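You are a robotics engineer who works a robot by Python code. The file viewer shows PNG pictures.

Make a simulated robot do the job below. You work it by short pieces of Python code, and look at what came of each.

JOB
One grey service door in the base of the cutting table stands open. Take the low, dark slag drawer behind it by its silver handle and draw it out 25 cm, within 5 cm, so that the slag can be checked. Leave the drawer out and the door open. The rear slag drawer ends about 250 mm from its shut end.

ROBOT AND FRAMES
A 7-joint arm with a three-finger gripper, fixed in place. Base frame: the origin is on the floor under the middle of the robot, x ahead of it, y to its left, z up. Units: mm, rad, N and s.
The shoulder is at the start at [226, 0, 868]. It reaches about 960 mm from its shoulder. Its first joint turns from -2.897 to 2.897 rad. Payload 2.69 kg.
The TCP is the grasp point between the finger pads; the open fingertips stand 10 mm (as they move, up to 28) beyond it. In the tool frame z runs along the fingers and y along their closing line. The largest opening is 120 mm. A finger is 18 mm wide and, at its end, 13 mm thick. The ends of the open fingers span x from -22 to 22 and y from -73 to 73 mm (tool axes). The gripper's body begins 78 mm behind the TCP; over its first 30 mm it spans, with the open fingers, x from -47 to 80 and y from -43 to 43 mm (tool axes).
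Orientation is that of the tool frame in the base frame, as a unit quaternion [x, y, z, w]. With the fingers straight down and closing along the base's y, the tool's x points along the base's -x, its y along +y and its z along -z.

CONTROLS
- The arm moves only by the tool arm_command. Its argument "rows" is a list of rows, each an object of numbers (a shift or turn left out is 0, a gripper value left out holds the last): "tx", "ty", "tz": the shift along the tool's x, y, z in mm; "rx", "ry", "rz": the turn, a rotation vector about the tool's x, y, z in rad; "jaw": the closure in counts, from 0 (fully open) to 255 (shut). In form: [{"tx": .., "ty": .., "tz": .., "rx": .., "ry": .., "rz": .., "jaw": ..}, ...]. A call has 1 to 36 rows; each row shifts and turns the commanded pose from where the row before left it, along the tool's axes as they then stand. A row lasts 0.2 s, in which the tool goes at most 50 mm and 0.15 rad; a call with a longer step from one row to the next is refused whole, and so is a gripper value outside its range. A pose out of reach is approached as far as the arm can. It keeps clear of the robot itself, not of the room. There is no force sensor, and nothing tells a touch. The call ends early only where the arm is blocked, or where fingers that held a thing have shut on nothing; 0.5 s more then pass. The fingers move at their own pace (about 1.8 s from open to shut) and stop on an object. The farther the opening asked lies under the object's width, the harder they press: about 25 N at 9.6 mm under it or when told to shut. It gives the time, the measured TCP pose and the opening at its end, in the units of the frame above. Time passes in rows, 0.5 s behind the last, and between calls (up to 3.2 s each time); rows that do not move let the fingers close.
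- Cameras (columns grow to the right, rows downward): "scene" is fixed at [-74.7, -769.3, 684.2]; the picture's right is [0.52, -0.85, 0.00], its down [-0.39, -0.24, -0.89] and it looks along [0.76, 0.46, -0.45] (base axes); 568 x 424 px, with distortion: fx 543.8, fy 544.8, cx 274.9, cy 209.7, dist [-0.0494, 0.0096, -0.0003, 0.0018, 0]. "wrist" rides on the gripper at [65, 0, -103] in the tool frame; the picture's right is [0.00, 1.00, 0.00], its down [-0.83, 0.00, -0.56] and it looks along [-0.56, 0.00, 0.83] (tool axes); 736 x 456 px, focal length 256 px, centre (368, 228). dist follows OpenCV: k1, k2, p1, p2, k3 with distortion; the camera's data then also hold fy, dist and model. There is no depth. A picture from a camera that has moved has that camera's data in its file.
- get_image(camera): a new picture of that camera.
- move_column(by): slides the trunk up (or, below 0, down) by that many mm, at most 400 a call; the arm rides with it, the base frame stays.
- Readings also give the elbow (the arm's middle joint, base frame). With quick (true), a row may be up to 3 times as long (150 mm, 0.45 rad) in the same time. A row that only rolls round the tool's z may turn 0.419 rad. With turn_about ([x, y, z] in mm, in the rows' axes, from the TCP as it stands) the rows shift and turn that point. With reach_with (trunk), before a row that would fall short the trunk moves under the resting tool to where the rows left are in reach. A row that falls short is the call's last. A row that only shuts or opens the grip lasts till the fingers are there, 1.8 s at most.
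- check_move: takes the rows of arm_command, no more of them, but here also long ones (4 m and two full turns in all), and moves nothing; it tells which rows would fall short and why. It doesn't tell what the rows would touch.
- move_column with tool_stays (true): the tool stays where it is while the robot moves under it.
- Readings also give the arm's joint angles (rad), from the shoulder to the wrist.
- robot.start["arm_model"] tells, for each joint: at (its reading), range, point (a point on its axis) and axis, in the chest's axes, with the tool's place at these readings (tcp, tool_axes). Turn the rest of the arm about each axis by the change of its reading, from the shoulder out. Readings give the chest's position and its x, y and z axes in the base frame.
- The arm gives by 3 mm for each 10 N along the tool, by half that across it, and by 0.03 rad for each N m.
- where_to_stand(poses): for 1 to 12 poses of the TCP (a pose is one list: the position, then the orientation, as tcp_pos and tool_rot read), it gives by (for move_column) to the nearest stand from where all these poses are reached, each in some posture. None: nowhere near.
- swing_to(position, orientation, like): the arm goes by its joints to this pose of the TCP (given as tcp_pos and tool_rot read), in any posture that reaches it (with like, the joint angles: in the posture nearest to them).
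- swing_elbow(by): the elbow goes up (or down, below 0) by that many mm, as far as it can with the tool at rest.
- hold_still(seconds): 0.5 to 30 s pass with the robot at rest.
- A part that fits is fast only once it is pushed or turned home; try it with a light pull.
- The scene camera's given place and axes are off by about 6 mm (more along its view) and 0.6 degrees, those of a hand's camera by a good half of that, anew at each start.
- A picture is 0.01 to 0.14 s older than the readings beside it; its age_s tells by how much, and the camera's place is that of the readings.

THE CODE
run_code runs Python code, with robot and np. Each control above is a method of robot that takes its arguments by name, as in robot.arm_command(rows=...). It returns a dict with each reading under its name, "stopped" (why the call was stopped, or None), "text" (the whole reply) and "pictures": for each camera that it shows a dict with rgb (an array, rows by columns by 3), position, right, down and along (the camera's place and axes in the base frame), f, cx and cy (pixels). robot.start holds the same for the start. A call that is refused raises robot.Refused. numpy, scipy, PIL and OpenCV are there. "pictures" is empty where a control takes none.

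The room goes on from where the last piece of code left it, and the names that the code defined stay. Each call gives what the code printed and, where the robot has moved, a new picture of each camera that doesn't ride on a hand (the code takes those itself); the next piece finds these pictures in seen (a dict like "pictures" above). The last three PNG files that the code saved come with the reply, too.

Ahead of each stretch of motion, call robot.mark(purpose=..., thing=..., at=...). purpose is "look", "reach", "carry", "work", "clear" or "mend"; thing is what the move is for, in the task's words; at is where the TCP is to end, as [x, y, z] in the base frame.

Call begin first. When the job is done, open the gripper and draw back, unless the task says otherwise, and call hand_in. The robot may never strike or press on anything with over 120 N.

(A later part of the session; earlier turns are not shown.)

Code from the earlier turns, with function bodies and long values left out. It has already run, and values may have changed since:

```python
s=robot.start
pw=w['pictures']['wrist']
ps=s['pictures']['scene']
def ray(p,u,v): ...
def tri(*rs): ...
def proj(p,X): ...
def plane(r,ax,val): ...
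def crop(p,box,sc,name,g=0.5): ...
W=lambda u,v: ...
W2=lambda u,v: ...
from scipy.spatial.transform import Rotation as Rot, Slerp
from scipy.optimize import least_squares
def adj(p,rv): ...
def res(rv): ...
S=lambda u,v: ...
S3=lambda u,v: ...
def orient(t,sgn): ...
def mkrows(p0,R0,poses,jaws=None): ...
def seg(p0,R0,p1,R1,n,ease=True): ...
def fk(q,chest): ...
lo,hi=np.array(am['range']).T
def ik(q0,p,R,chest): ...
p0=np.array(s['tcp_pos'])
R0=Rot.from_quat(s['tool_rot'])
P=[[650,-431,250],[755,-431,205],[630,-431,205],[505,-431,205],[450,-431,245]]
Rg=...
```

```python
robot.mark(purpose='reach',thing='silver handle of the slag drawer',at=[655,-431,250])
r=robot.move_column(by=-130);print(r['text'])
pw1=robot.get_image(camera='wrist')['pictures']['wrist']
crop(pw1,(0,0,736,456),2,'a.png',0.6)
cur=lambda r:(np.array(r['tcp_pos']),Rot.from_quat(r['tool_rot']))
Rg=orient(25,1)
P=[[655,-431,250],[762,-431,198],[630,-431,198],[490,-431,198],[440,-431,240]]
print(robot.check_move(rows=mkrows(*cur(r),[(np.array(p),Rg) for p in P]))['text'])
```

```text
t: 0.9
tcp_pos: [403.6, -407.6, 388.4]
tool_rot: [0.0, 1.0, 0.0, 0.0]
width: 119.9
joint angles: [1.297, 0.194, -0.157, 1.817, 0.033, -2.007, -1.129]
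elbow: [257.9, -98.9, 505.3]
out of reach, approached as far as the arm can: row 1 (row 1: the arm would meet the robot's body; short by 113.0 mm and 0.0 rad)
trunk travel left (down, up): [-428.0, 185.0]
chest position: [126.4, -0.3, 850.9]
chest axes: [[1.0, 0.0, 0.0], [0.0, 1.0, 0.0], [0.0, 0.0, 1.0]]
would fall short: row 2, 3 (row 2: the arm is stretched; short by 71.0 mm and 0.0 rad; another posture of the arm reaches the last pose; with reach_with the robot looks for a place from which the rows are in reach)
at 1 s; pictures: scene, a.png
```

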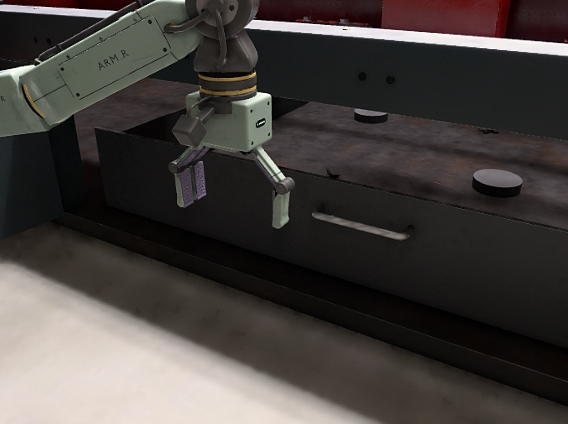

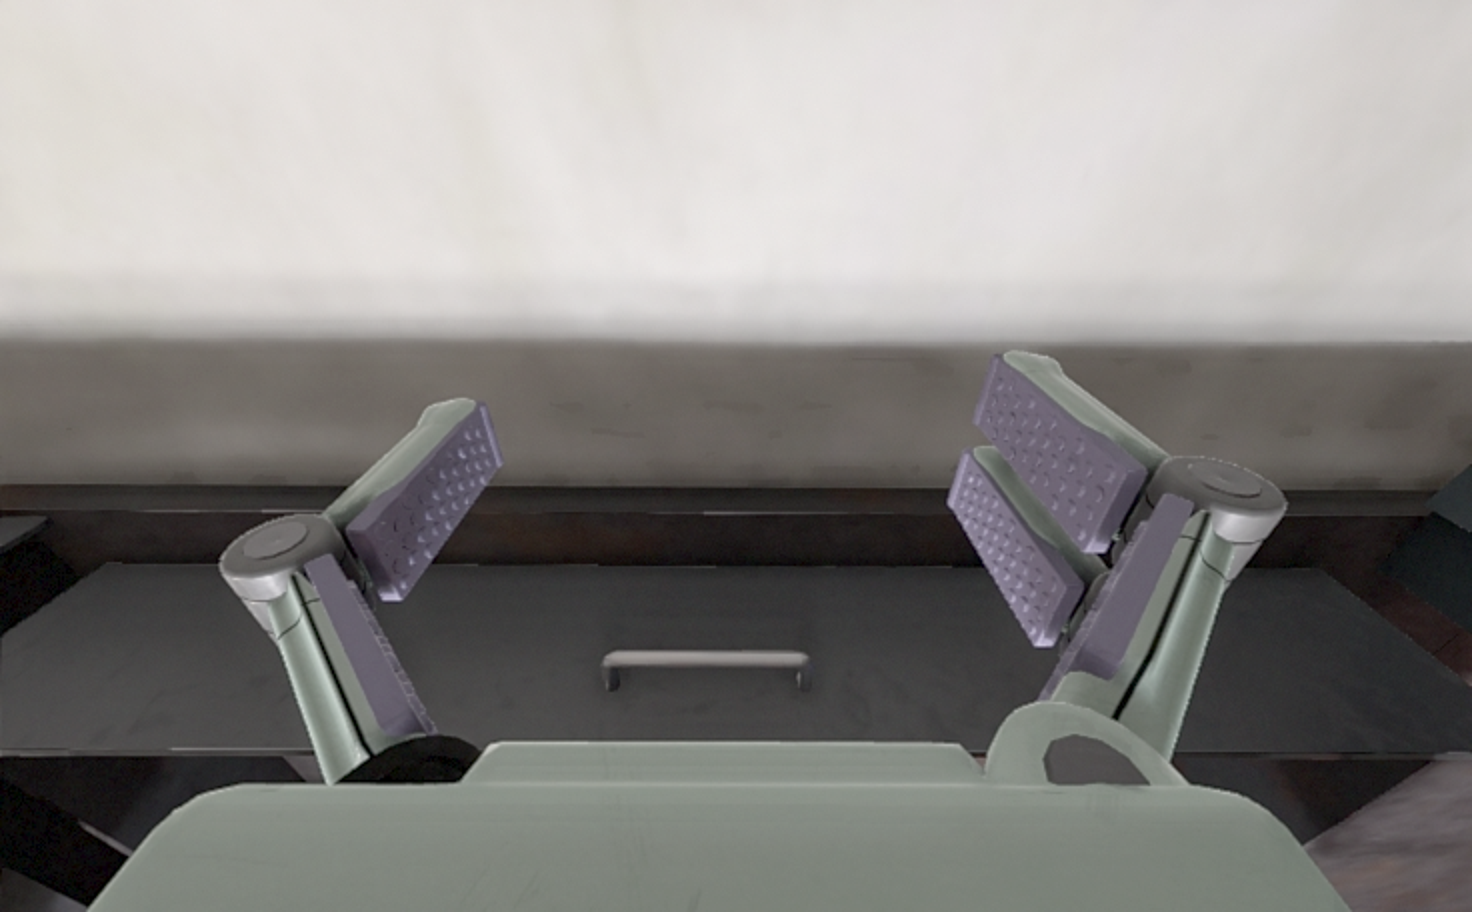

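```python
import re
pc,Rc=cur(r)
def probe(ps_,R):
    t=robot.check_move(rows=mkrows(pc,Rc,[(np.array(p,float),R) for p in ps_]))['text']
    m=re.search(r'row (\d+): ([^;]*); short by ([\d.]+)',t)
    if not m: return t
    i=int(m[1])-1;a=np.array(ps_[i-1]) if i else pc;b=np.array(ps_[i]);d=(a-b)/np.linalg.norm(a-b)
    return i+1,m[2],(b+d*float(m[3])).round()
for z in(40,120,200):
    print(z,probe([[500,-300,z],[520,-50,z],[150,-50,z]],R0),probe([[250,-450,z],[250,0,z]],R0),probe([[250,-450,z],[80,-450,z],[80,0,z]],R0))
def ik3(q0,p,R,chest,q3):
    def f(q):
        a,b,_=fk(q,chest);return np.r_[a-p,300*(b*R.inv()).as_rotvec(),0.3*(q-q0),100*(q[2]-q3)]
    r=least_squares(f,np.clip(q0,lo+1e-4,hi-1e-4),bounds=(lo,hi));return r.x,np.linalg.norm(r.fun[:6])
P=[[640,-431,255],[755,-431,205],[630,-431,205],[500,-431,205],[440,-431,240]]
for cz in(730,):
  ch=np.array([126.3,0,cz])
  for sgn in(1,-1):
    Rg=orient(25,sgn)
    for q3 in(-2.2,-1.8,-1.4,1.4,1.8):
        q,e=ik3(np.array([1.2-.3*q3,.6,q3,1.2,1.15-q3*.6,-1.1,0.2 if sgn>0 else -2.5]),P[0],Rg,ch,q3);pp=P[0]
        print('sgn',sgn,'q3',q3)
        for p in P:
            for a,b in seg(pp,Rg,p,Rg,4): q,e=ik(q,a,b,ch)
            pp=p;print('   ',q,fk(q,ch)[2][3].round(),round(e))
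```

```text
40 (3, 'joint 3 at its end (1 is at the shoulder)', array([424., -50.,  40.])) (1, 'the arm is stretched', array([ 253., -449.,   47.])) (1, 'the arm is stretched', array([ 253., -449.,   47.]))
120 (3, 'joint 3 at its end (1 is at the shoulder)', array([435., -50., 120.])) (2, "the arm would meet the robot's body", array([ 250., -284.,  120.])) (3, "the arm would meet the robot's body", array([  80., -387.,  120.]))
200 (3, 'joint 3 at its end (1 is at the shoulder)', array([431., -50., 200.])) (2, "the arm would meet the robot's body", array([ 250., -283.,  200.])) (3, "the arm would meet the robot's body", array([  80., -390.,  200.]))
sgn 1 q3 -2.2
    [ 1.93  1.07 -2.04  1.35  2.86 -0.31 -0.32] [ 148. -300.  544.] 0
    [ 1.49  0.91 -1.77  0.87  2.86 -0.39 -0.37] [ 282. -276.  503.] 0
    [ 1.92  0.95 -1.99  1.19  2.81 -0.4  -0.39] [ 160. -278.  508.] 0
    [ 2.25  1.01 -2.14  1.34  2.78 -0.53 -0.46] [  64. -248.  523.] 0
    [ 2.4   1.12 -2.19  1.47  2.78 -0.57 -0.44] [  13. -235.  556.] 0
sgn 1 q3 -1.8
    [ 2.02  0.85 -1.8   1.35  2.1  -0.46  0.18] [ 141. -254.  487.] 0
    [ 1.5   0.75 -1.44  0.87  2.25 -0.48 -0.06] [ 278. -247.  471.] 0
    [ 2.    0.74 -1.73  1.19  2.14 -0.54 -0.01] [ 159. -231.  460.] 0
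    [ 2.4   0.77 -1.89  1.34  2.14 -0.7  -0.1 ] [  70. -189.  464.] 0
    [ 2.57  0.86 -1.95  1.47  2.16 -0.76 -0.06] [  22. -172.  486.] 0
sgn 1 q3 -1.4
    [ 2.04  0.53 -1.4   1.35  1.57 -0.77  0.32] [ 173. -182.  422.] 0
    [ 1.44  0.63 -1.12  0.87  1.87 -0.59  0.05] [ 286. -219.  449.] 0
    [ 1.98  0.48 -1.32  1.19  1.65 -0.78  0.12] [ 189. -173.  414.] 0
    [ 2.47  0.4  -1.48  1.34  1.58 -1.05  0.04] [ 135. -117.  400.] 0
    [ 2.7   0.43 -1.56  1.47  1.56 -1.18  0.09] [106. -96. 403.] 0
sgn 1 q3 1.4
    [ 0.23  0.53  1.4   1.35  0.62 -1.5  -0.08] [400. -77. 422.] 0
    [ 0.4   0.69  1.29  0.87  0.51 -1.18 -0.24] [ 433. -123.  459.] 0
    [ 0.31  0.51  1.39  1.2   0.63 -1.45 -0.21] [389. -89. 420.] 0
    [ 0.39  0.39  1.45  1.34  0.72 -1.67 -0.24] [342. -86. 398.] 0
    [ 0.45  0.35  1.47  1.47  0.75 -1.83 -0.19] [327. -88. 394.] 0
sgn 1 q3 1.8
    [ 0.25  0.85  1.8   1.35  0.2  -1.63 -0.38] [476. -98. 487.] 0
    [ 0.38  0.89  1.72  0.87  0.16 -1.25 -0.44] [ 470. -134.  498.] 0
    [ 0.32  0.8   1.8   1.2   0.23 -1.56 -0.46] [ 454. -113.  472.] 0
    [ 0.43  0.69  1.81  1.34  0.27 -1.82 -0.51] [ 415. -125.  448.] 0
    [ 0.49  0.68  1.8   1.47  0.28 -1.99 -0.49] [ 404. -134.  445.] 0
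sgn -1 q3 -2.2
    [ 2.02  0.88 -1.83  1.35  2.17 -0.43 -3.  ] [ 140. -260.  494.] 0
    [ 1.37  0.55 -0.86  0.91  1.6  -0.68 -3.  ] [ 293. -197.  434.] 5
    [ 1.95  0.43 -1.21  1.2   1.56 -0.84 -3.  ] [ 198. -161.  407.] 2
    [ 2.51  0.45 -1.58  1.4   1.57 -0.99 -3.  ] [ 120. -121.  406.] 15
    [ 2.71  0.46 -1.61  1.5   1.57 -1.15 -3.  ] [ 96. -98. 407.] 9
sgn -1 q3 -1.8
    [ 2.02  0.85 -1.8   1.35  2.1  -0.46 -2.97] [ 141. -254.  487.] 0
    [ 1.37  0.55 -0.86  0.91  1.6  -0.68 -3.  ] [ 293. -197.  434.] 5
    [ 1.95  0.43 -1.21  1.2   1.56 -0.84 -3.  ] [ 198. -161.  407.] 2
    [ 2.51  0.45 -1.58  1.4   1.57 -0.99 -3.  ] [ 120. -121.  406.] 15
    [ 2.71  0.46 -1.61  1.5   1.57 -1.15 -3.  ] [ 96. -98. 407.] 9
sgn -1 q3 -1.4
    [ 2.04  0.53 -1.4   1.35  1.57 -0.77 -2.82] [ 173. -182.  422.] 0
    [ 1.37  0.54 -0.85  0.91  1.59 -0.68 -3.  ] [ 294. -197.  434.] 5
    [ 1.95  0.43 -1.21  1.2   1.56 -0.84 -3.  ] [ 198. -161.  407.] 2
    [ 2.51  0.45 -1.58  1.4   1.57 -0.99 -3.  ] [ 120. -121.  406.] 15
    [ 2.71  0.46 -1.61  1.5   1.57 -1.15 -3.  ] [ 96. -98. 407.] 9
sgn -1 q3 1.4
    [ 0.68  0.26  0.58  1.35  0.97 -1.28 -3.  ] [308. -91. 390.] 0
    [ 1.33  0.52 -0.77  0.91  1.54 -0.71 -3.  ] [ 298. -191.  431.] 5
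    [ 1.95  0.43 -1.21  1.2   1.56 -0.84 -3.  ] [ 198. -161.  407.] 2
    [ 2.51  0.45 -1.58  1.4   1.57 -0.99 -3.  ] [ 120. -121.  406.] 15
    [ 2.71  0.46 -1.61  1.5   1.57 -1.15 -3.  ] [ 96. -98. 407.] 9
sgn -1 q3 1.8
    [ 0.68  0.26  0.58  1.35  0.97 -1.28 -3.  ] [308. -91. 390.] 0
    [ 1.33  0.52 -0.77  0.91  1.54 -0.71 -3.  ] [ 298. -191.  431.] 5
    [ 1.95  0.43 -1.21  1.2   1.56 -0.84 -3.  ] [ 198. -161.  407.] 2
    [ 2.51  0.45 -1.58  1.4   1.57 -0.99 -3.  ] [ 120. -121.  406.] 15
    [ 2.71  0.46 -1.61  1.5   1.57 -1.15 -3.  ] [ 96. -98. 407.] 9
at 1 s; pictures: scene
```

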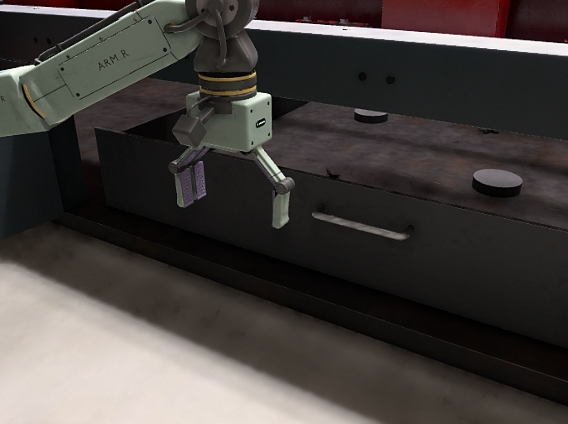

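```python
qc=np.array(r['joint angles']);chc=np.array(r['chest position'])
Rg=orient(25,1)
pre=np.array([625,-431,265.])
for q3 in(1.6,1.8,2.0):
    qp,e=ik3(np.array([.3,.8,q3,1.,.2,-1.4,-.4]),pre,Rg,chc,q3)
    print('q3',q3,qp,e)
    for t in np.linspace(0,1,7):
        a,b,pts=fk(qc+(qp-qc)*t,chc);print('   swing',a.round(),b.as_matrix()[:,2],pts[3].round(),pts[5].round())
    q=qp
    for cz in np.linspace(chc[2],745,6): ch=np.array([126.3,0,cz]);q,e=ik(q,pre,Rg,ch)
    pp=pre
    for p in [pre]+P[1:]:
        for a,b in seg(pp,Rg,p,Rg,4): q,e=ik(q,a,b,ch)
        pp=p;print('   ',p,q,fk(q,ch)[2][3].round(),round(e))
```

```text
q3 1.6 [ 0.46  0.65  1.6   0.93  0.39 -1.41 -0.49] 0.0001528892260267722
   swing [ 405. -408.  390.] [ 0. -0. -1.] [260. -99. 504.] [ 405. -407.  625.]
   swing [ 397. -455.  375.] [ 0.13  0.01 -0.99] [ 274. -121.  513.] [ 368. -457.  609.]
   swing [ 404. -488.  358.] [ 0.29  0.01 -0.96] [ 294. -138.  523.] [ 337. -492.  583.]
   swing [ 429. -505.  335.] [ 0.47  0.02 -0.88] [ 318. -148.  533.] [ 320. -509.  543.]
   swing [ 475. -502.  309.] [ 0.64  0.02 -0.77] [ 345. -150.  544.] [ 324. -507.  489.]
   swing [ 541. -478.  283.] [ 0.79  0.02 -0.61] [ 374. -144.  554.] [ 354. -482.  426.]
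   swing [ 625. -431.  265.] [ 0.91  0.   -0.42] [ 405. -129.  564.] [ 412. -431.  364.]
    [ 625. -431.  265.] [ 0.23  0.71  1.66  1.36  0.39 -1.62 -0.27] [443. -86. 469.] 0
    [755, -431, 205] [ 0.42  0.8   1.55  0.78  0.31 -1.19 -0.39] [ 449. -138.  495.] 0
    [630, -431, 205] [ 0.33  0.68  1.64  1.14  0.39 -1.5  -0.39] [ 426. -106.  462.] 0
    [500, -431, 205] [ 0.42  0.56  1.68  1.28  0.45 -1.75 -0.43] [ 384. -110.  439.] 0
    [440, -431, 240] [ 0.47  0.54  1.68  1.42  0.47 -1.92 -0.39] [ 373. -114.  434.] 0
q3 1.8 [ 0.49  0.76  1.8   0.93  0.19 -1.44 -0.6 ] 0.0002670941050253305
   swing [ 405. -408.  390.] [ 0. -0. -1.] [260. -99. 504.] [ 405. -407.  625.]
   swing [ 381. -468.  383.] [ 0.11 -0.01 -0.99] [ 275. -127.  516.] [ 355. -465.  617.]
   swing [ 374. -508.  369.] [ 0.26 -0.02 -0.97] [ 296. -148.  528.] [ 312. -503.  596.]
   swing [ 391. -526.  344.] [ 0.44 -0.02 -0.9 ] [ 323. -161.  542.] [ 288. -521.  556.]
   swing [ 439. -521.  312.] [ 0.62 -0.02 -0.79] [ 354. -165.  556.] [ 293. -517.  497.]
   swing [ 518. -490.  281.] [ 0.78 -0.01 -0.62] [ 388. -159.  569.] [ 334. -488.  428.]
   swing [ 625. -431.  265.] [ 0.91 -0.   -0.42] [ 424. -144.  584.] [ 412. -431.  364.]
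    [ 625. -431.  265.] [ 0.27  0.87  1.84  1.36  0.17 -1.67 -0.43] [ 477. -105.  506.] 0
    [755, -431, 205] [ 0.43  0.89  1.76  0.78  0.12 -1.21 -0.49] [ 463. -147.  514.] 0
    [630, -431, 205] [ 0.36  0.81  1.84  1.14  0.18 -1.54 -0.52] [ 452. -123.  490.] 0
    [500, -431, 205] [ 0.47  0.71  1.84  1.28  0.22 -1.8  -0.57] [ 414. -134.  466.] 0
    [440, -431, 240] [ 0.52  0.7   1.82  1.42  0.23 -1.97 -0.55] [ 404. -141.  464.] 0
q3 2.0 [ 0.54  0.87  2.    0.93 -0.03 -1.45 -0.72] 0.00040520422669498173
   swing [ 405. -408.  390.] [ 0. -0. -1.] [260. -99. 504.] [ 405. -407.  625.]
   swing [ 361. -482.  391.] [ 0.09 -0.04 -1.  ] [ 275. -133.  518.] [ 340. -473.  625.]
   swing [ 336. -527.  380.] [ 0.23 -0.06 -0.97] [ 297. -160.  534.] [ 283. -514.  608.]
   swing [ 343. -545.  351.] [ 0.4  -0.06 -0.91] [ 326. -177.  551.] [ 249. -530.  566.]
   swing [ 394. -536.  310.] [ 0.59 -0.05 -0.81] [ 360. -184.  569.] [ 255. -523.  500.]
   swing [ 491. -498.  275.] [ 0.77 -0.03 -0.64] [ 398. -179.  587.] [ 310. -491.  426.]
   swing [ 625. -431.  265.] [ 0.91 -0.   -0.42] [ 438. -164.  607.] [ 412. -431.  364.]
    [ 625. -431.  265.] [ 0.34  1.03  2.02  1.36 -0.07 -1.67 -0.6 ] [ 499. -132.  548.] 0
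    [755, -431, 205] [ 0.47  0.99  1.98  0.78 -0.08 -1.21 -0.6 ] [ 473. -161.  535.] 0
    [630, -431, 205] [ 0.43  0.95  2.02  1.14 -0.04 -1.55 -0.66] [ 470. -147.  522.] 0
    [500, -431, 205] [ 0.55  0.86  2.    1.28 -0.03 -1.81 -0.73] [ 434. -164.  499.] 0
    [440, -431, 240] [ 0.59  0.86  1.96  1.42 -0.04 -1.99 -0.73] [ 426. -174.  499.] 0
at 1 s; pictures: none, as the robot has not moved
```

```python
qp,e=ik3(np.array([.3,.8,1.85,1.,.2,-1.4,-.4]),pre,Rg,chc,1.85)
robot.mark(purpose='reach',thing='silver handle of the slag drawer',at=pre.tolist())
r=robot.swing_to(position=pre.tolist(),orientation=Rg.as_quat().tolist(),like=qp.tolist());print(r['text'])
pw2=robot.get_image(camera='wrist')['pictures']['wrist']
crop(pw2,(0,0,736,456),2,'a.png',0.7)
print({a:b for a,b in pw2.items() if a!='rgb'})
```

```text
t: 4.6
tcp_pos: [625.7, -431.1, 265.7]
tool_rot: [0.598, 0.597, 0.378, 0.378]
width: 119.9
joint angles: [0.478, 0.756, 1.796, 0.934, 0.195, -1.435, -0.588]
elbow: [423.0, -141.9, 582.4]
trunk travel left (down, up): [-428.0, 185.0]
chest position: [126.4, -0.3, 851.3]
chest axes: [[1.0, 0.0, 0.0], [0.0, 1.0, -0.0001], [0.0, 0.0001, 1.0]]
{'position': array([ 532. , -365.1,  309.6]), 'right': array([0.43, 0.  , 0.9 ]), 'down': array([-0.5 , -0.83,  0.24]), 'along': array([ 0.75, -0.56, -0.35]), 'f': 256.1, 'cx': 368.0, 'cy': 228.0, 'age_s': 0.038}
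at 5 s; pictures: scene, a.png
```

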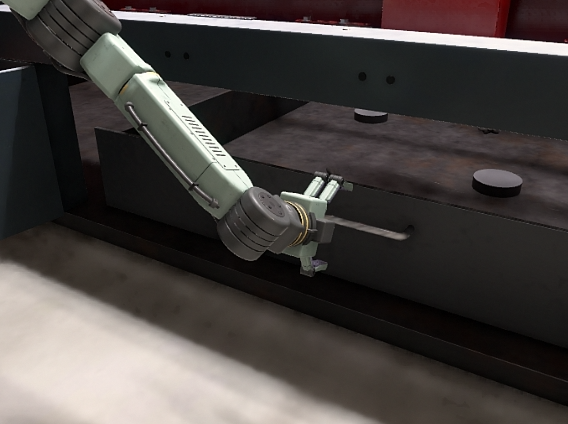

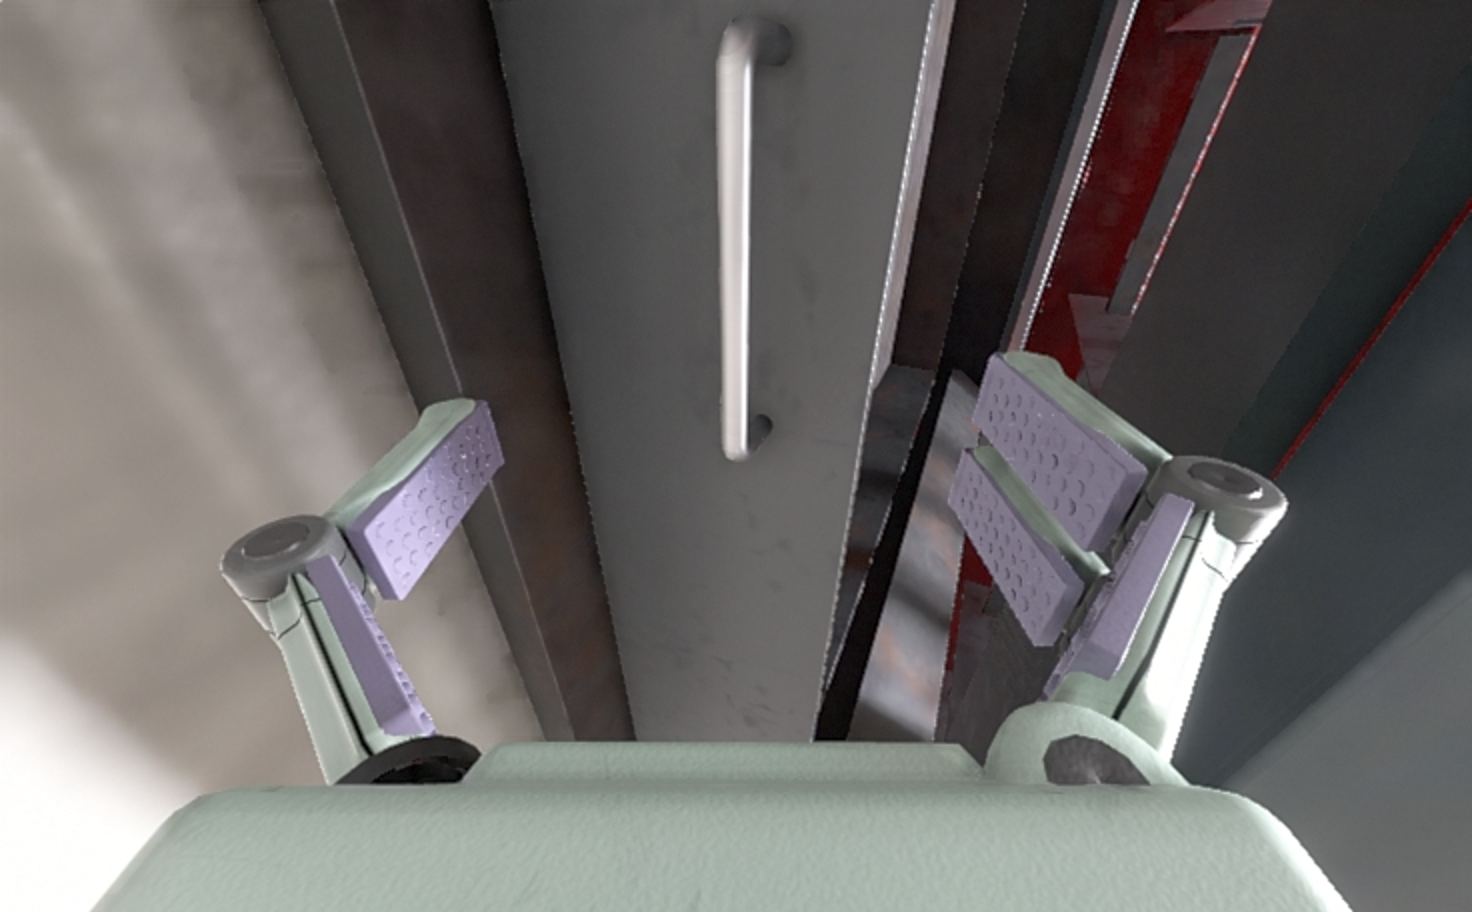

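```python
V=lambda u,v:ray(pw2,u/2-.5,v/2-.5)
print('foot -y',tri(W(182,338),V(761,426)),tri(W(182,338),V(761,426),S(1108,432)))
print('foot +y',tri(W(1113,345),V(773,45)),tri(W(1113,345),V(773,45),S(220,213)))
print('corner -y',tri(W(165,210),V(735,453)))
print('corner +y',tri(W(1118,213),V(735,36)))
def linex(r1,r2):
    A=[];b=[]
    for o,d in(r1,r2):
        n=np.array([-d[2],d[0]]);A.append(n);b.append(n@o[[0,2]])
    return np.linalg.solve(A,b)
print('bar',linex(W(640,208),V(735,280)))
print('top edge',linex(W(640,652),V(884,280)))
print('bottom edge',linex(W2(700,555),V(545,280)))
print('sill',linex(W2(700,479),V(362,280)),linex(W2(700,502),V(425,280)))
print('dia',linex(W(640,172),V(735,280)),np.linalg.norm(plane(V(720,280),0,755)-plane(V(749,280),0,755))*.9)
crop(pw2,(330,0,430,60),10,'a.png',0.8);crop(pw2,(330,190,430,250),10,'b.png',0.8)
```

```text
foot -y (array([ 781.8, -521.4,  210.7]), [2.7, 2.7]) (array([ 780.2, -520.3,  212.6]), [1.9, 3.7, 1.9])
foot +y (array([ 804.7, -339. ,  198.5]), [1.1, 1.1]) (array([ 783.6, -340.7,  210.3]), [2.2, 3.5, 2.0])
corner -y (array([ 744.4, -519.4,  210.3]), [1.9, 1.9])
corner +y (array([ 759.3, -340.9,  201.1]), [0.2, 0.2])
bar [756.73 202.45]
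top edge [798.18 264.6 ]
bottom edge [ 20641.05 -20092.97]
sill [674.02  54.46] [689.58  75.32]
dia [727.91 216.19] 13.775587101826178
at 5 s; pictures: a.png, b.png
```

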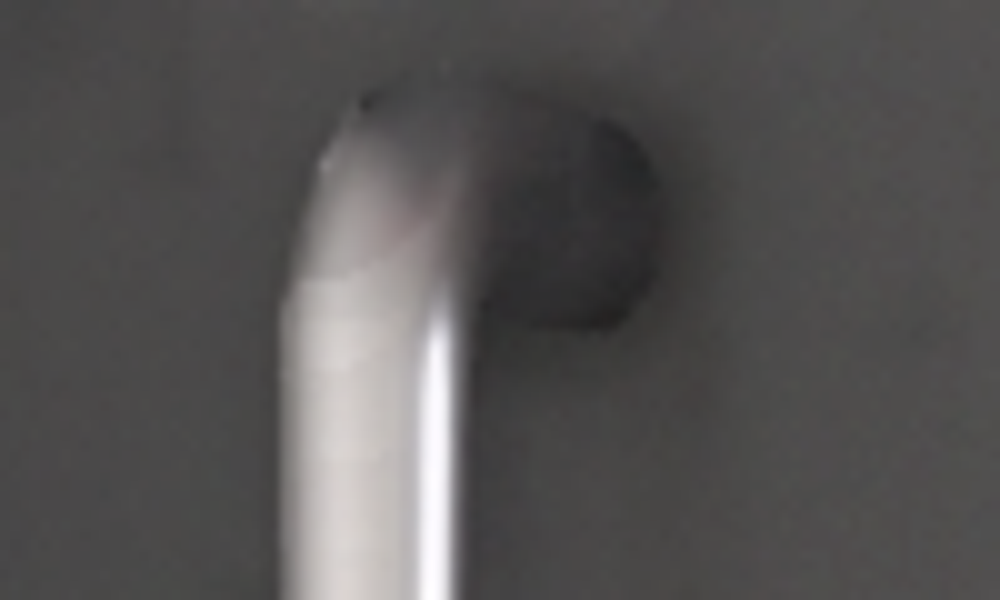

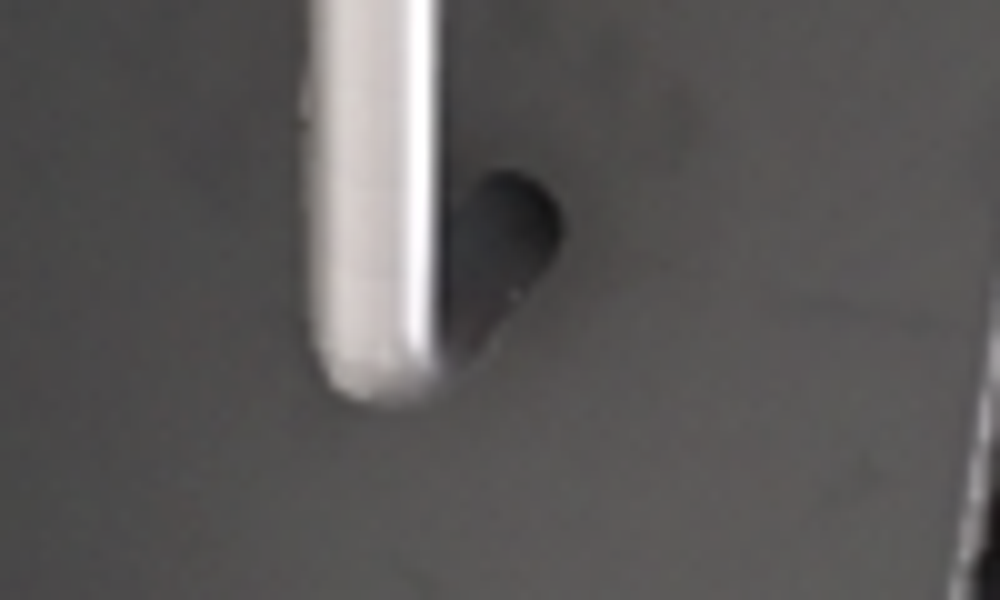

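```python
def adjl(p,e):
    q=dict(p);M=np.c_[p['right'],p['down'],p['along']];M2=M@Rot.from_rotvec(e[:3]).as_matrix()
    q['right'],q['down'],q['along']=M2.T;q['position']=p['position']+M@e[3:];return q
obs=[(pw,'w',0,(290+18.2-.5,300+33.8-.5)),(pw,'w',1,(290+111.3-.5,300+34.5-.5)),
     (pw2,'w',0,(330+51.0-.5,190+22.5-.5)),(pw2,'w',1,(330+57.5-.5,22-.5)),
     (ps,'s',0,(300+110.8-.5,185+43.2-.5)),(ps,'s',1,(300+22-.5,185+21.3-.5))]
bobs=[(pw,'w',(290+64-.5,300+20.8-.5)),(pw2,'w',(330+37.2-.5,50)),(pw2,'w',(330+37.5-.5,210)),(ps,'s',(300+60-.5,185+41.5-.5))]
def f(x):
    xf,z,y0,y1,xb=x[:5];E={'w':x[5:11],'s':x[11:17]};o=[]
    for p,k,i,uv in obs: o+=list((proj(adjl(p,E[k]),[xf,(y0,y1)[i],z])-uv)/.7)
    for p,k,uv in bobs:
        a,d=ray(adjl(p,E[k]),*uv);n=np.array([-d[2],d[0]]);v=np.array([xb,z])-a[[0,2]];o.append(n@v/np.linalg.norm(v)*p['f']/.7)
    q=adjl(ps,E['s'])
    o+=list((proj(q,[406.2,-473,396.7])*3+1.5-[840,638])/4)+list((proj(q,[406.2,-340.5,396.7])*3+1.5-[572,568])/4)
    o+=list(x[5:8]/.005)+list(x[8:11]/2.5)+list(x[11:14]/.008)+list(x[14:17]/5)
    return np.array(o)
sol=least_squares(f,np.r_[785,208,-520,-340,750,np.zeros(12)],x_scale=np.r_[np.ones(5),[.003]*3,[1]*3,[.003]*3,[1]*3])
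print(sol.x[:5],np.sqrt(np.diag(np.linalg.inv(sol.jac.T@sol.jac)))[:5],sol.fun)
```

```text
[ 782.6   209.66 -520.36 -340.39  743.61] [2.98 2.23 1.84 1.45 2.9 ] [-0.29  0.03  0.03 -0.56  0.3  -0.24  0.26  0.08 -0.09  0.55 -0.14 -0.25  0.46 -0.03 -0.28 -0.02 -0.24 -0.08  0.39 -0.51  0.48 -0.13  0.34  0.44 -0.56  0.08
 -0.05 -0.95  1.06 -0.51 -0.43  0.17]
at 5 s; pictures: none, as the robot has not moved
```

```python
robot.mark(purpose='reach',thing='silver handle of the slag drawer',at=[738,-430.5,212])
r=robot.move_column(by=-95,tool_stays=True);print(r['text'])
P=[[738,-430.5,212],[745,-430.5,209],[650,-430.5,212],[560,-430.5,212],[485,-430.5,212],[435,-430.5,235]]
print(robot.check_move(rows=mkrows(*cur(r),[(np.array(p),Rg) for p in P]))['text'])
```

```text
t: 6.7
tcp_pos: [625.5, -430.8, 265.9]
tool_rot: [0.598, 0.596, 0.378, 0.379]
width: 119.9
joint angles: [0.281, 0.853, 1.84, 1.323, 0.175, -1.637, -0.442]
elbow: [470.3, -106.1, 513.9]
trunk travel left (down, up): [-333.0, 280.0]
chest position: [127.1, -0.5, 758.7]
chest axes: [[1.0, 0.0, 0.0], [0.0, 1.0, 0.0], [0.0, 0.0, 1.0]]
every row is in reach
at 7 s; pictures: scene
```

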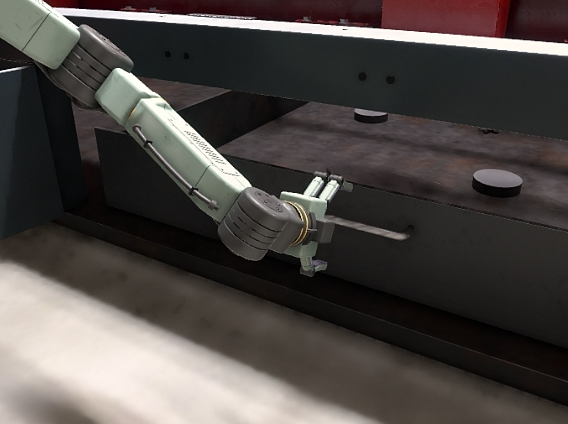

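```python
zt=Rg.as_matrix()[:,2]
G=np.array([738,-430.5,212.3])
robot.mark(purpose='reach',thing='silver handle of the slag drawer',at=G.tolist())
pc,Rc=cur(r)
ps_=seg(pc,Rc,G-12*zt,Rg,7)
r=robot.arm_command(rows=mkrows(pc,Rc,ps_,[175]*7));print(r['text'])
pw3=robot.get_image(camera='wrist')['pictures']['wrist']
crop(pw3,(0,0,736,456),2,'a.png',0.7)
q=adjl(pw3,sol.x[5:11])
for X in([782.6,-520.4,209.7],[743.6,-510,209.7],[743.6,-430,209.7]): print(proj(q,X)*2+1)
```

```text
t: 8.5
tcp_pos: [727.0, -430.8, 215.7]
tool_rot: [0.594, 0.596, 0.384, 0.381]
width: 37.3
joint angles: [0.412, 0.855, 1.747, 0.864, 0.173, -1.288, -0.49]
elbow: [457.9, -137.6, 517.1]
joints allow a turn about the tool's z of: [3.84, -2.793]
trunk travel left (down, up): [-333.0, 280.0]
chest position: [127.1, -0.5, 758.7]
chest axes: [[1.0, 0.0, 0.0], [0.0, 1.0, 0.0], [0.0, 0.0, 1.0]]
[769.73 561.87]
[730.42 613.57]
[729.97 412.06]
at 9 s; pictures: scene, a.png
```

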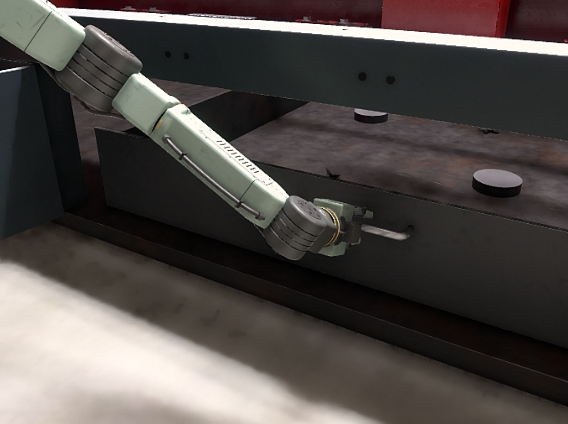

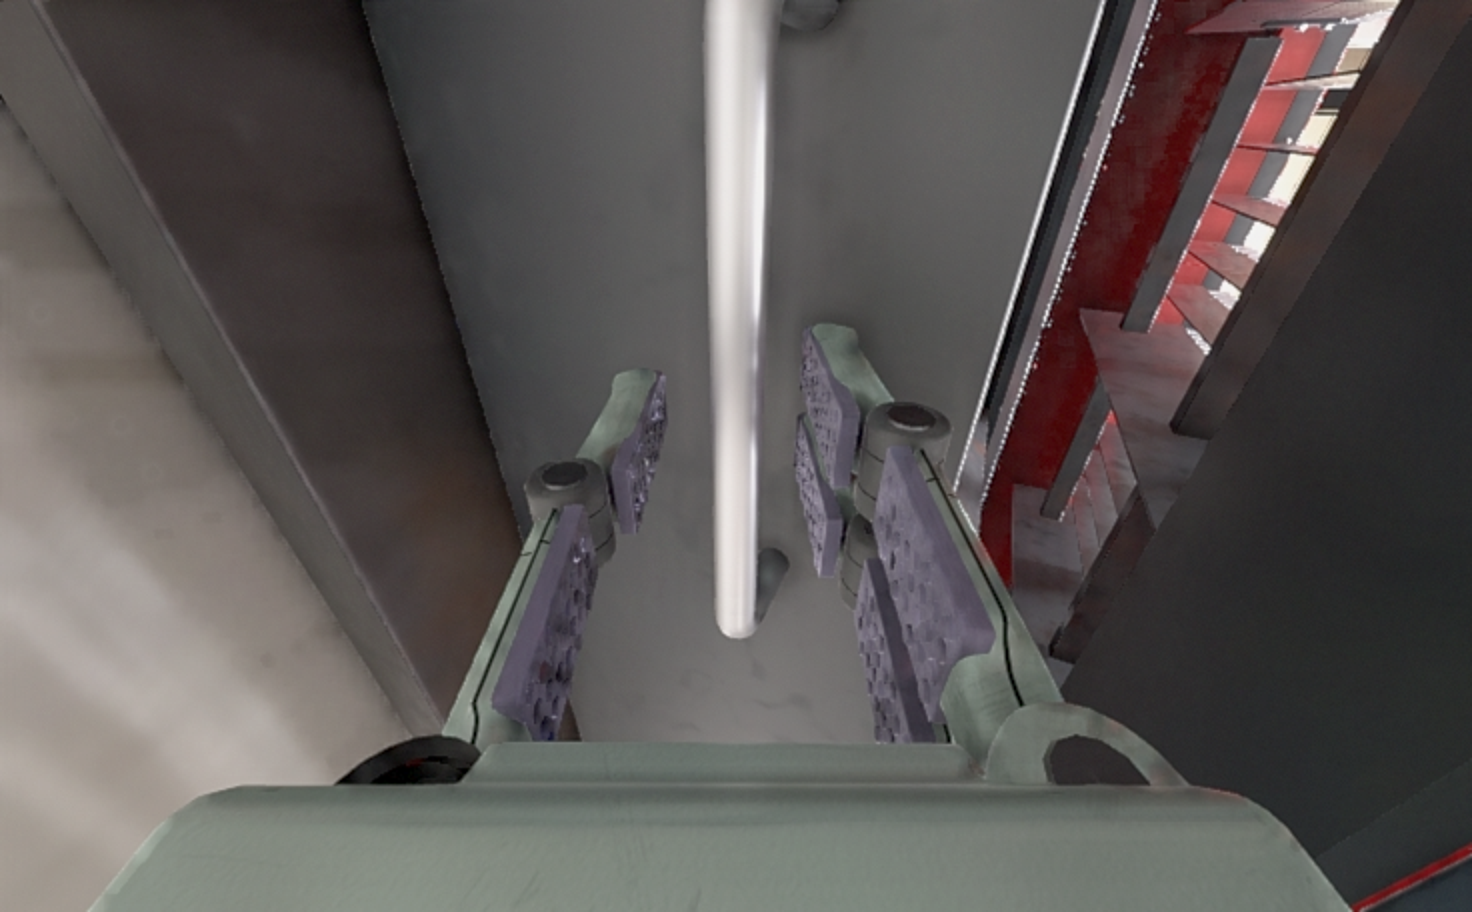

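```python
r=robot.arm_command(rows=[{'tz':9,'ty':0.5},{'tz':4,'jaw':255},{'jaw':255}]);print(r['text'])
pw4=robot.get_image(camera='wrist')['pictures']['wrist']
crop(pw4,(0,0,736,456),2,'a.png',0.7)
```

```text
t: 9.3
tcp_pos: [739.7, -430.7, 211.1]
tool_rot: [0.593, 0.595, 0.385, 0.382]
width: 13.2
joint angles: [0.429, 0.876, 1.768, 0.815, 0.141, -1.251, -0.506]
elbow: [461.0, -145.3, 519.3]
joints allow a turn about the tool's z of: [3.84, -2.793]
trunk travel left (down, up): [-333.0, 280.0]
chest position: [126.4, -0.3, 756.5]
chest axes: [[1.0, 0.0, 0.0003], [0.0, 1.0, -0.0001], [-0.0003, 0.0001, 1.0]]
at 9 s; pictures: scene, a.png
```

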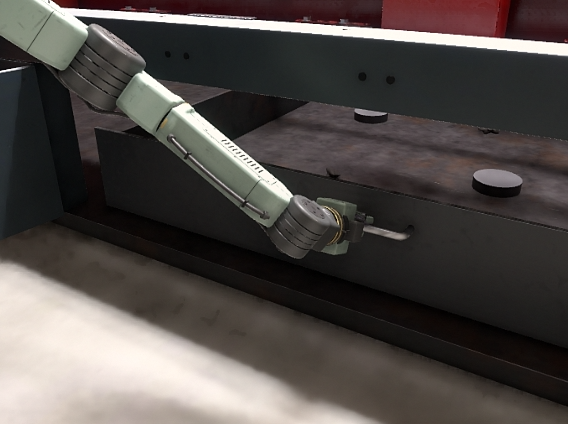

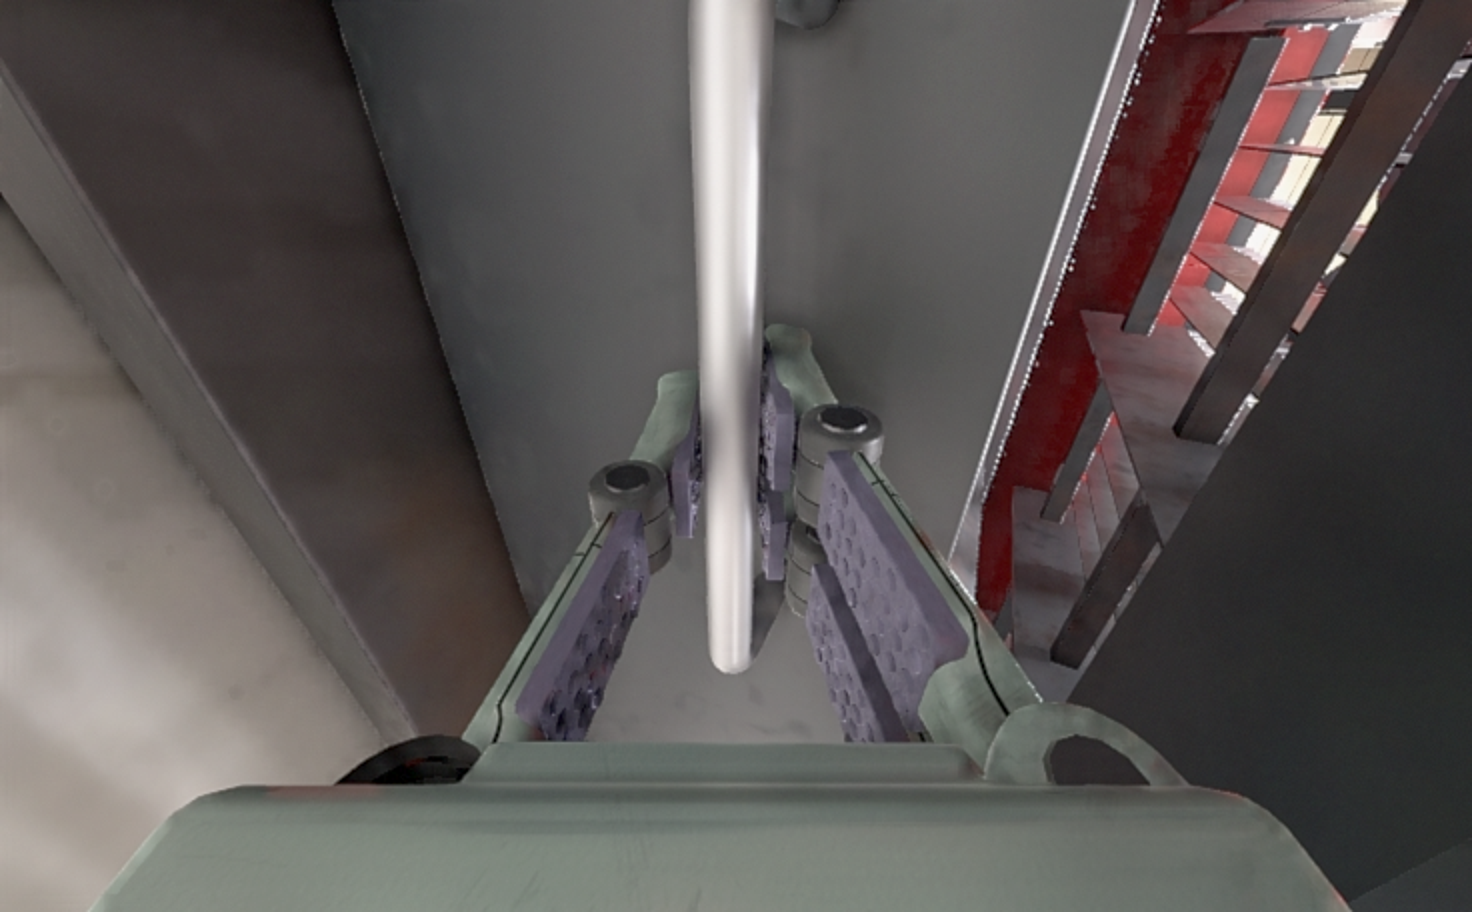

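```python
pg,Rm=cur(r)
D=247
v=np.r_[np.linspace(.15,.9,5),np.ones(11),np.linspace(.9,.12,6)];v=v/v.sum()*D
d=orient(24.7,1).inv().apply([-1,0,0])
rows=[{'tx':0.,'ty':float(d[1]*a),'tz':float(d[2]*a)} for a in v]
c=robot.check_move(rows=rows)['text'];print(c)
assert 'every row' in c
robot.mark(purpose='work',thing='slag drawer',at=(pg-[D,0,0]).tolist())
r=robot.arm_command(rows=rows);print(r['text'],r['stopped'])
pw5=robot.get_image(camera='wrist')['pictures']['wrist']
crop(pw5,(0,0,736,456),2,'a.png',0.7)
```

```text
every row is in reach
t: 14.0
tcp_pos: [501.4, -429.0, 213.4]
tool_rot: [0.59, 0.595, 0.39, 0.383]
width: 13.7
joint angles: [0.48, 0.695, 1.822, 1.257, 0.25, -1.803, -0.565]
elbow: [409.8, -133.9, 473.5]
joints allow a turn about the tool's z of: [4.189, -1.396]
trunk travel left (down, up): [-333.0, 280.0]
chest position: [126.2, -0.3, 756.3]
chest axes: [[1.0, 0.0, 0.0006], [0.0, 1.0, -0.0003], [-0.0006, 0.0003, 1.0]] None
at 14 s; pictures: scene, a.png
```

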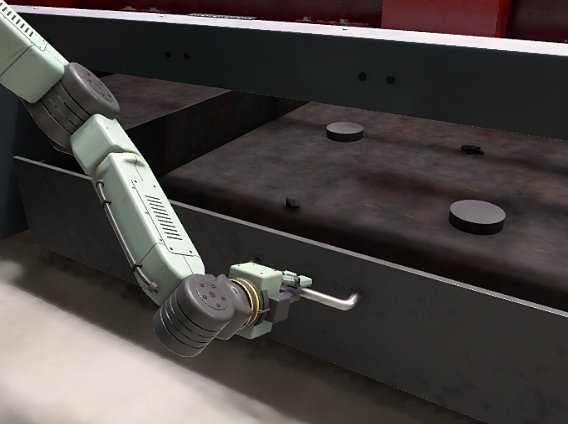

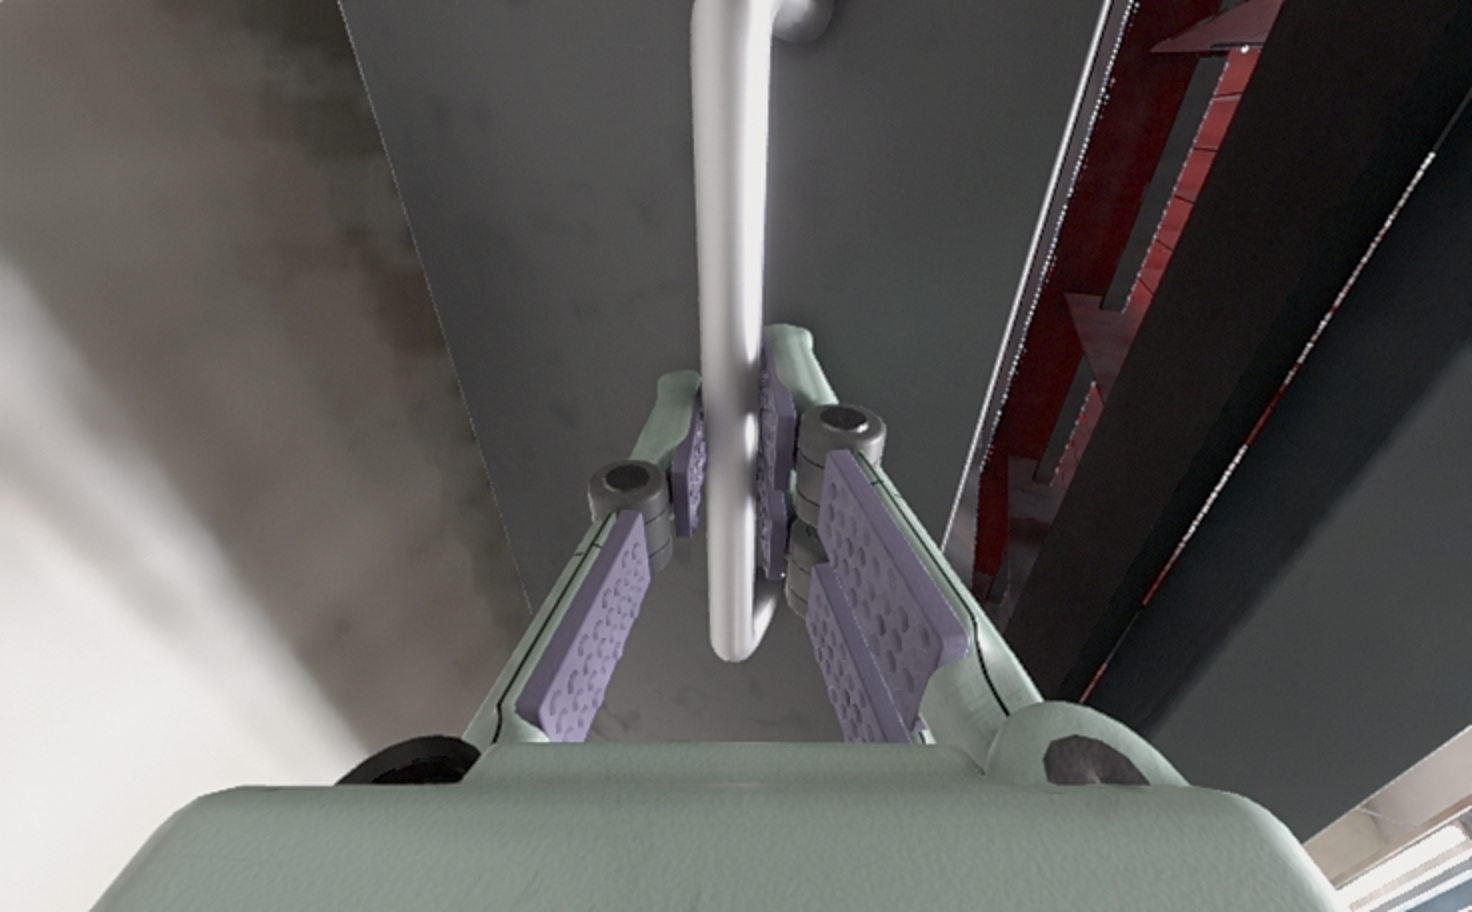

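```python
sc=seen['scene'];crop(sc,(290,265,380,325),10,'b.png',0.7)
q=adjl(ps,sol.x[11:17])
for dd in(200,225,235,245,260): print(dd,(proj(q,[782.6-dd,-520.4,209.7])+.5-[290,265])*10)
pc,Rc=cur(r)
end=np.array([440,-430,262.])
rows=[{'jaw':165},{'tz':-8,'jaw':150},{'tz':-16,'jaw':110},{'tz':-20,'ty':4,'jaw':60},{'tz':-20,'ty':10,'jaw':0},{'tz':-18,'ty':14},{'tz':-14,'ty':14},{'tz':-7,'ty':8}]
print(robot.check_move(rows=rows)['text'])
end=pc+[-8,0,0]+Rc.apply([0,sum(a.get('ty',0) for a in rows),sum(a.get('tz',0) for a in rows)]);print(end)
print(ik(np.array(r['joint angles']),end,Rg,np.array(r['chest position'])))
```

```text
200 [769.8  182.44]
225 [703.43 265.08]
235 [676.   299.22]
245 [648.05 334.  ]
260 [605.11 387.4 ]
every row is in reach
[ 419.29 -430.23  300.67]
(array([ 0.46,  0.49,  1.62,  1.57,  0.58, -2.01, -0.24]), np.float64(0.07347264002484298))
at 14 s; pictures: scene, b.png
```

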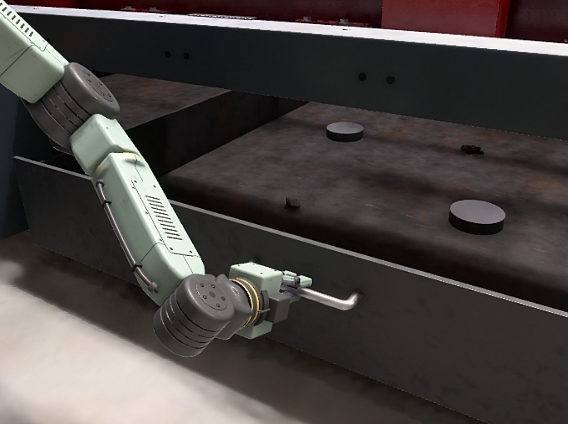

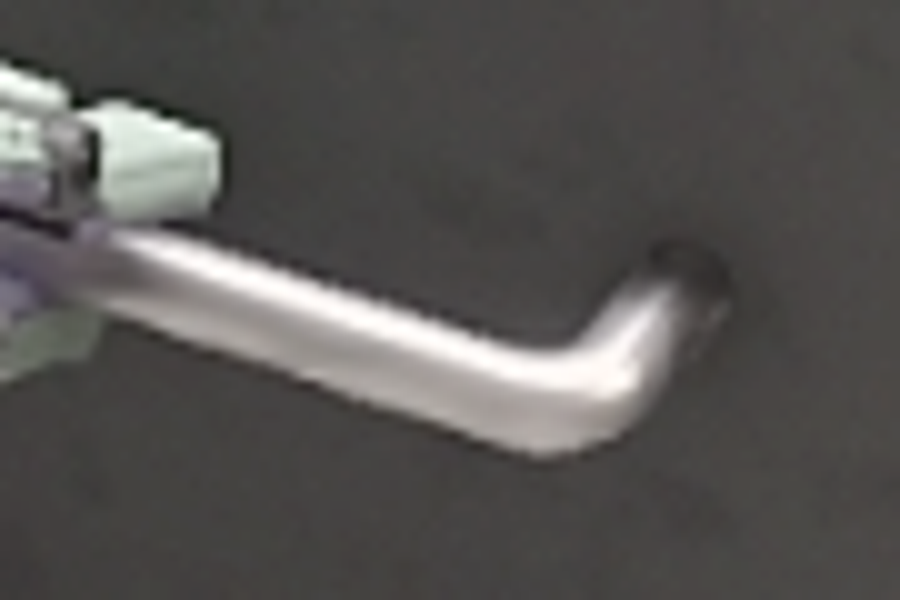

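```python
robot.mark(purpose='clear',thing='silver handle of the slag drawer',at=end.round().tolist())
r=robot.arm_command(rows=rows);print(r['text'],r['stopped'])
pw6=robot.get_image(camera='wrist')['pictures']['wrist']
crop(pw6,(0,0,736,456),2,'a.png',0.7)
sc=robot.get_image(camera='scene')['pictures']['scene'];crop(sc,(290,265,380,325),10,'b.png',0.7);crop(sc,(0,0,568,424),2,'c.png',0.6)
```

```text
t: 16.6
tcp_pos: [420.3, -433.4, 301.3]
tool_rot: [0.596, 0.597, 0.379, 0.379]
width: 120.1
joint angles: [0.466, 0.497, 1.606, 1.567, 0.574, -2.009, -0.244]
elbow: [363.3, -106.5, 440.7]
joints allow a turn about the tool's z of: [3.142, 0.0]
trunk travel left (down, up): [-333.0, 280.0]
chest position: [126.5, -0.4, 756.5]
chest axes: [[1.0, 0.0, 0.0], [0.0, 1.0, 0.0], [0.0, 0.0, 1.0]] None
at 17 s; pictures: scene, a.png, b.png, c.png
```

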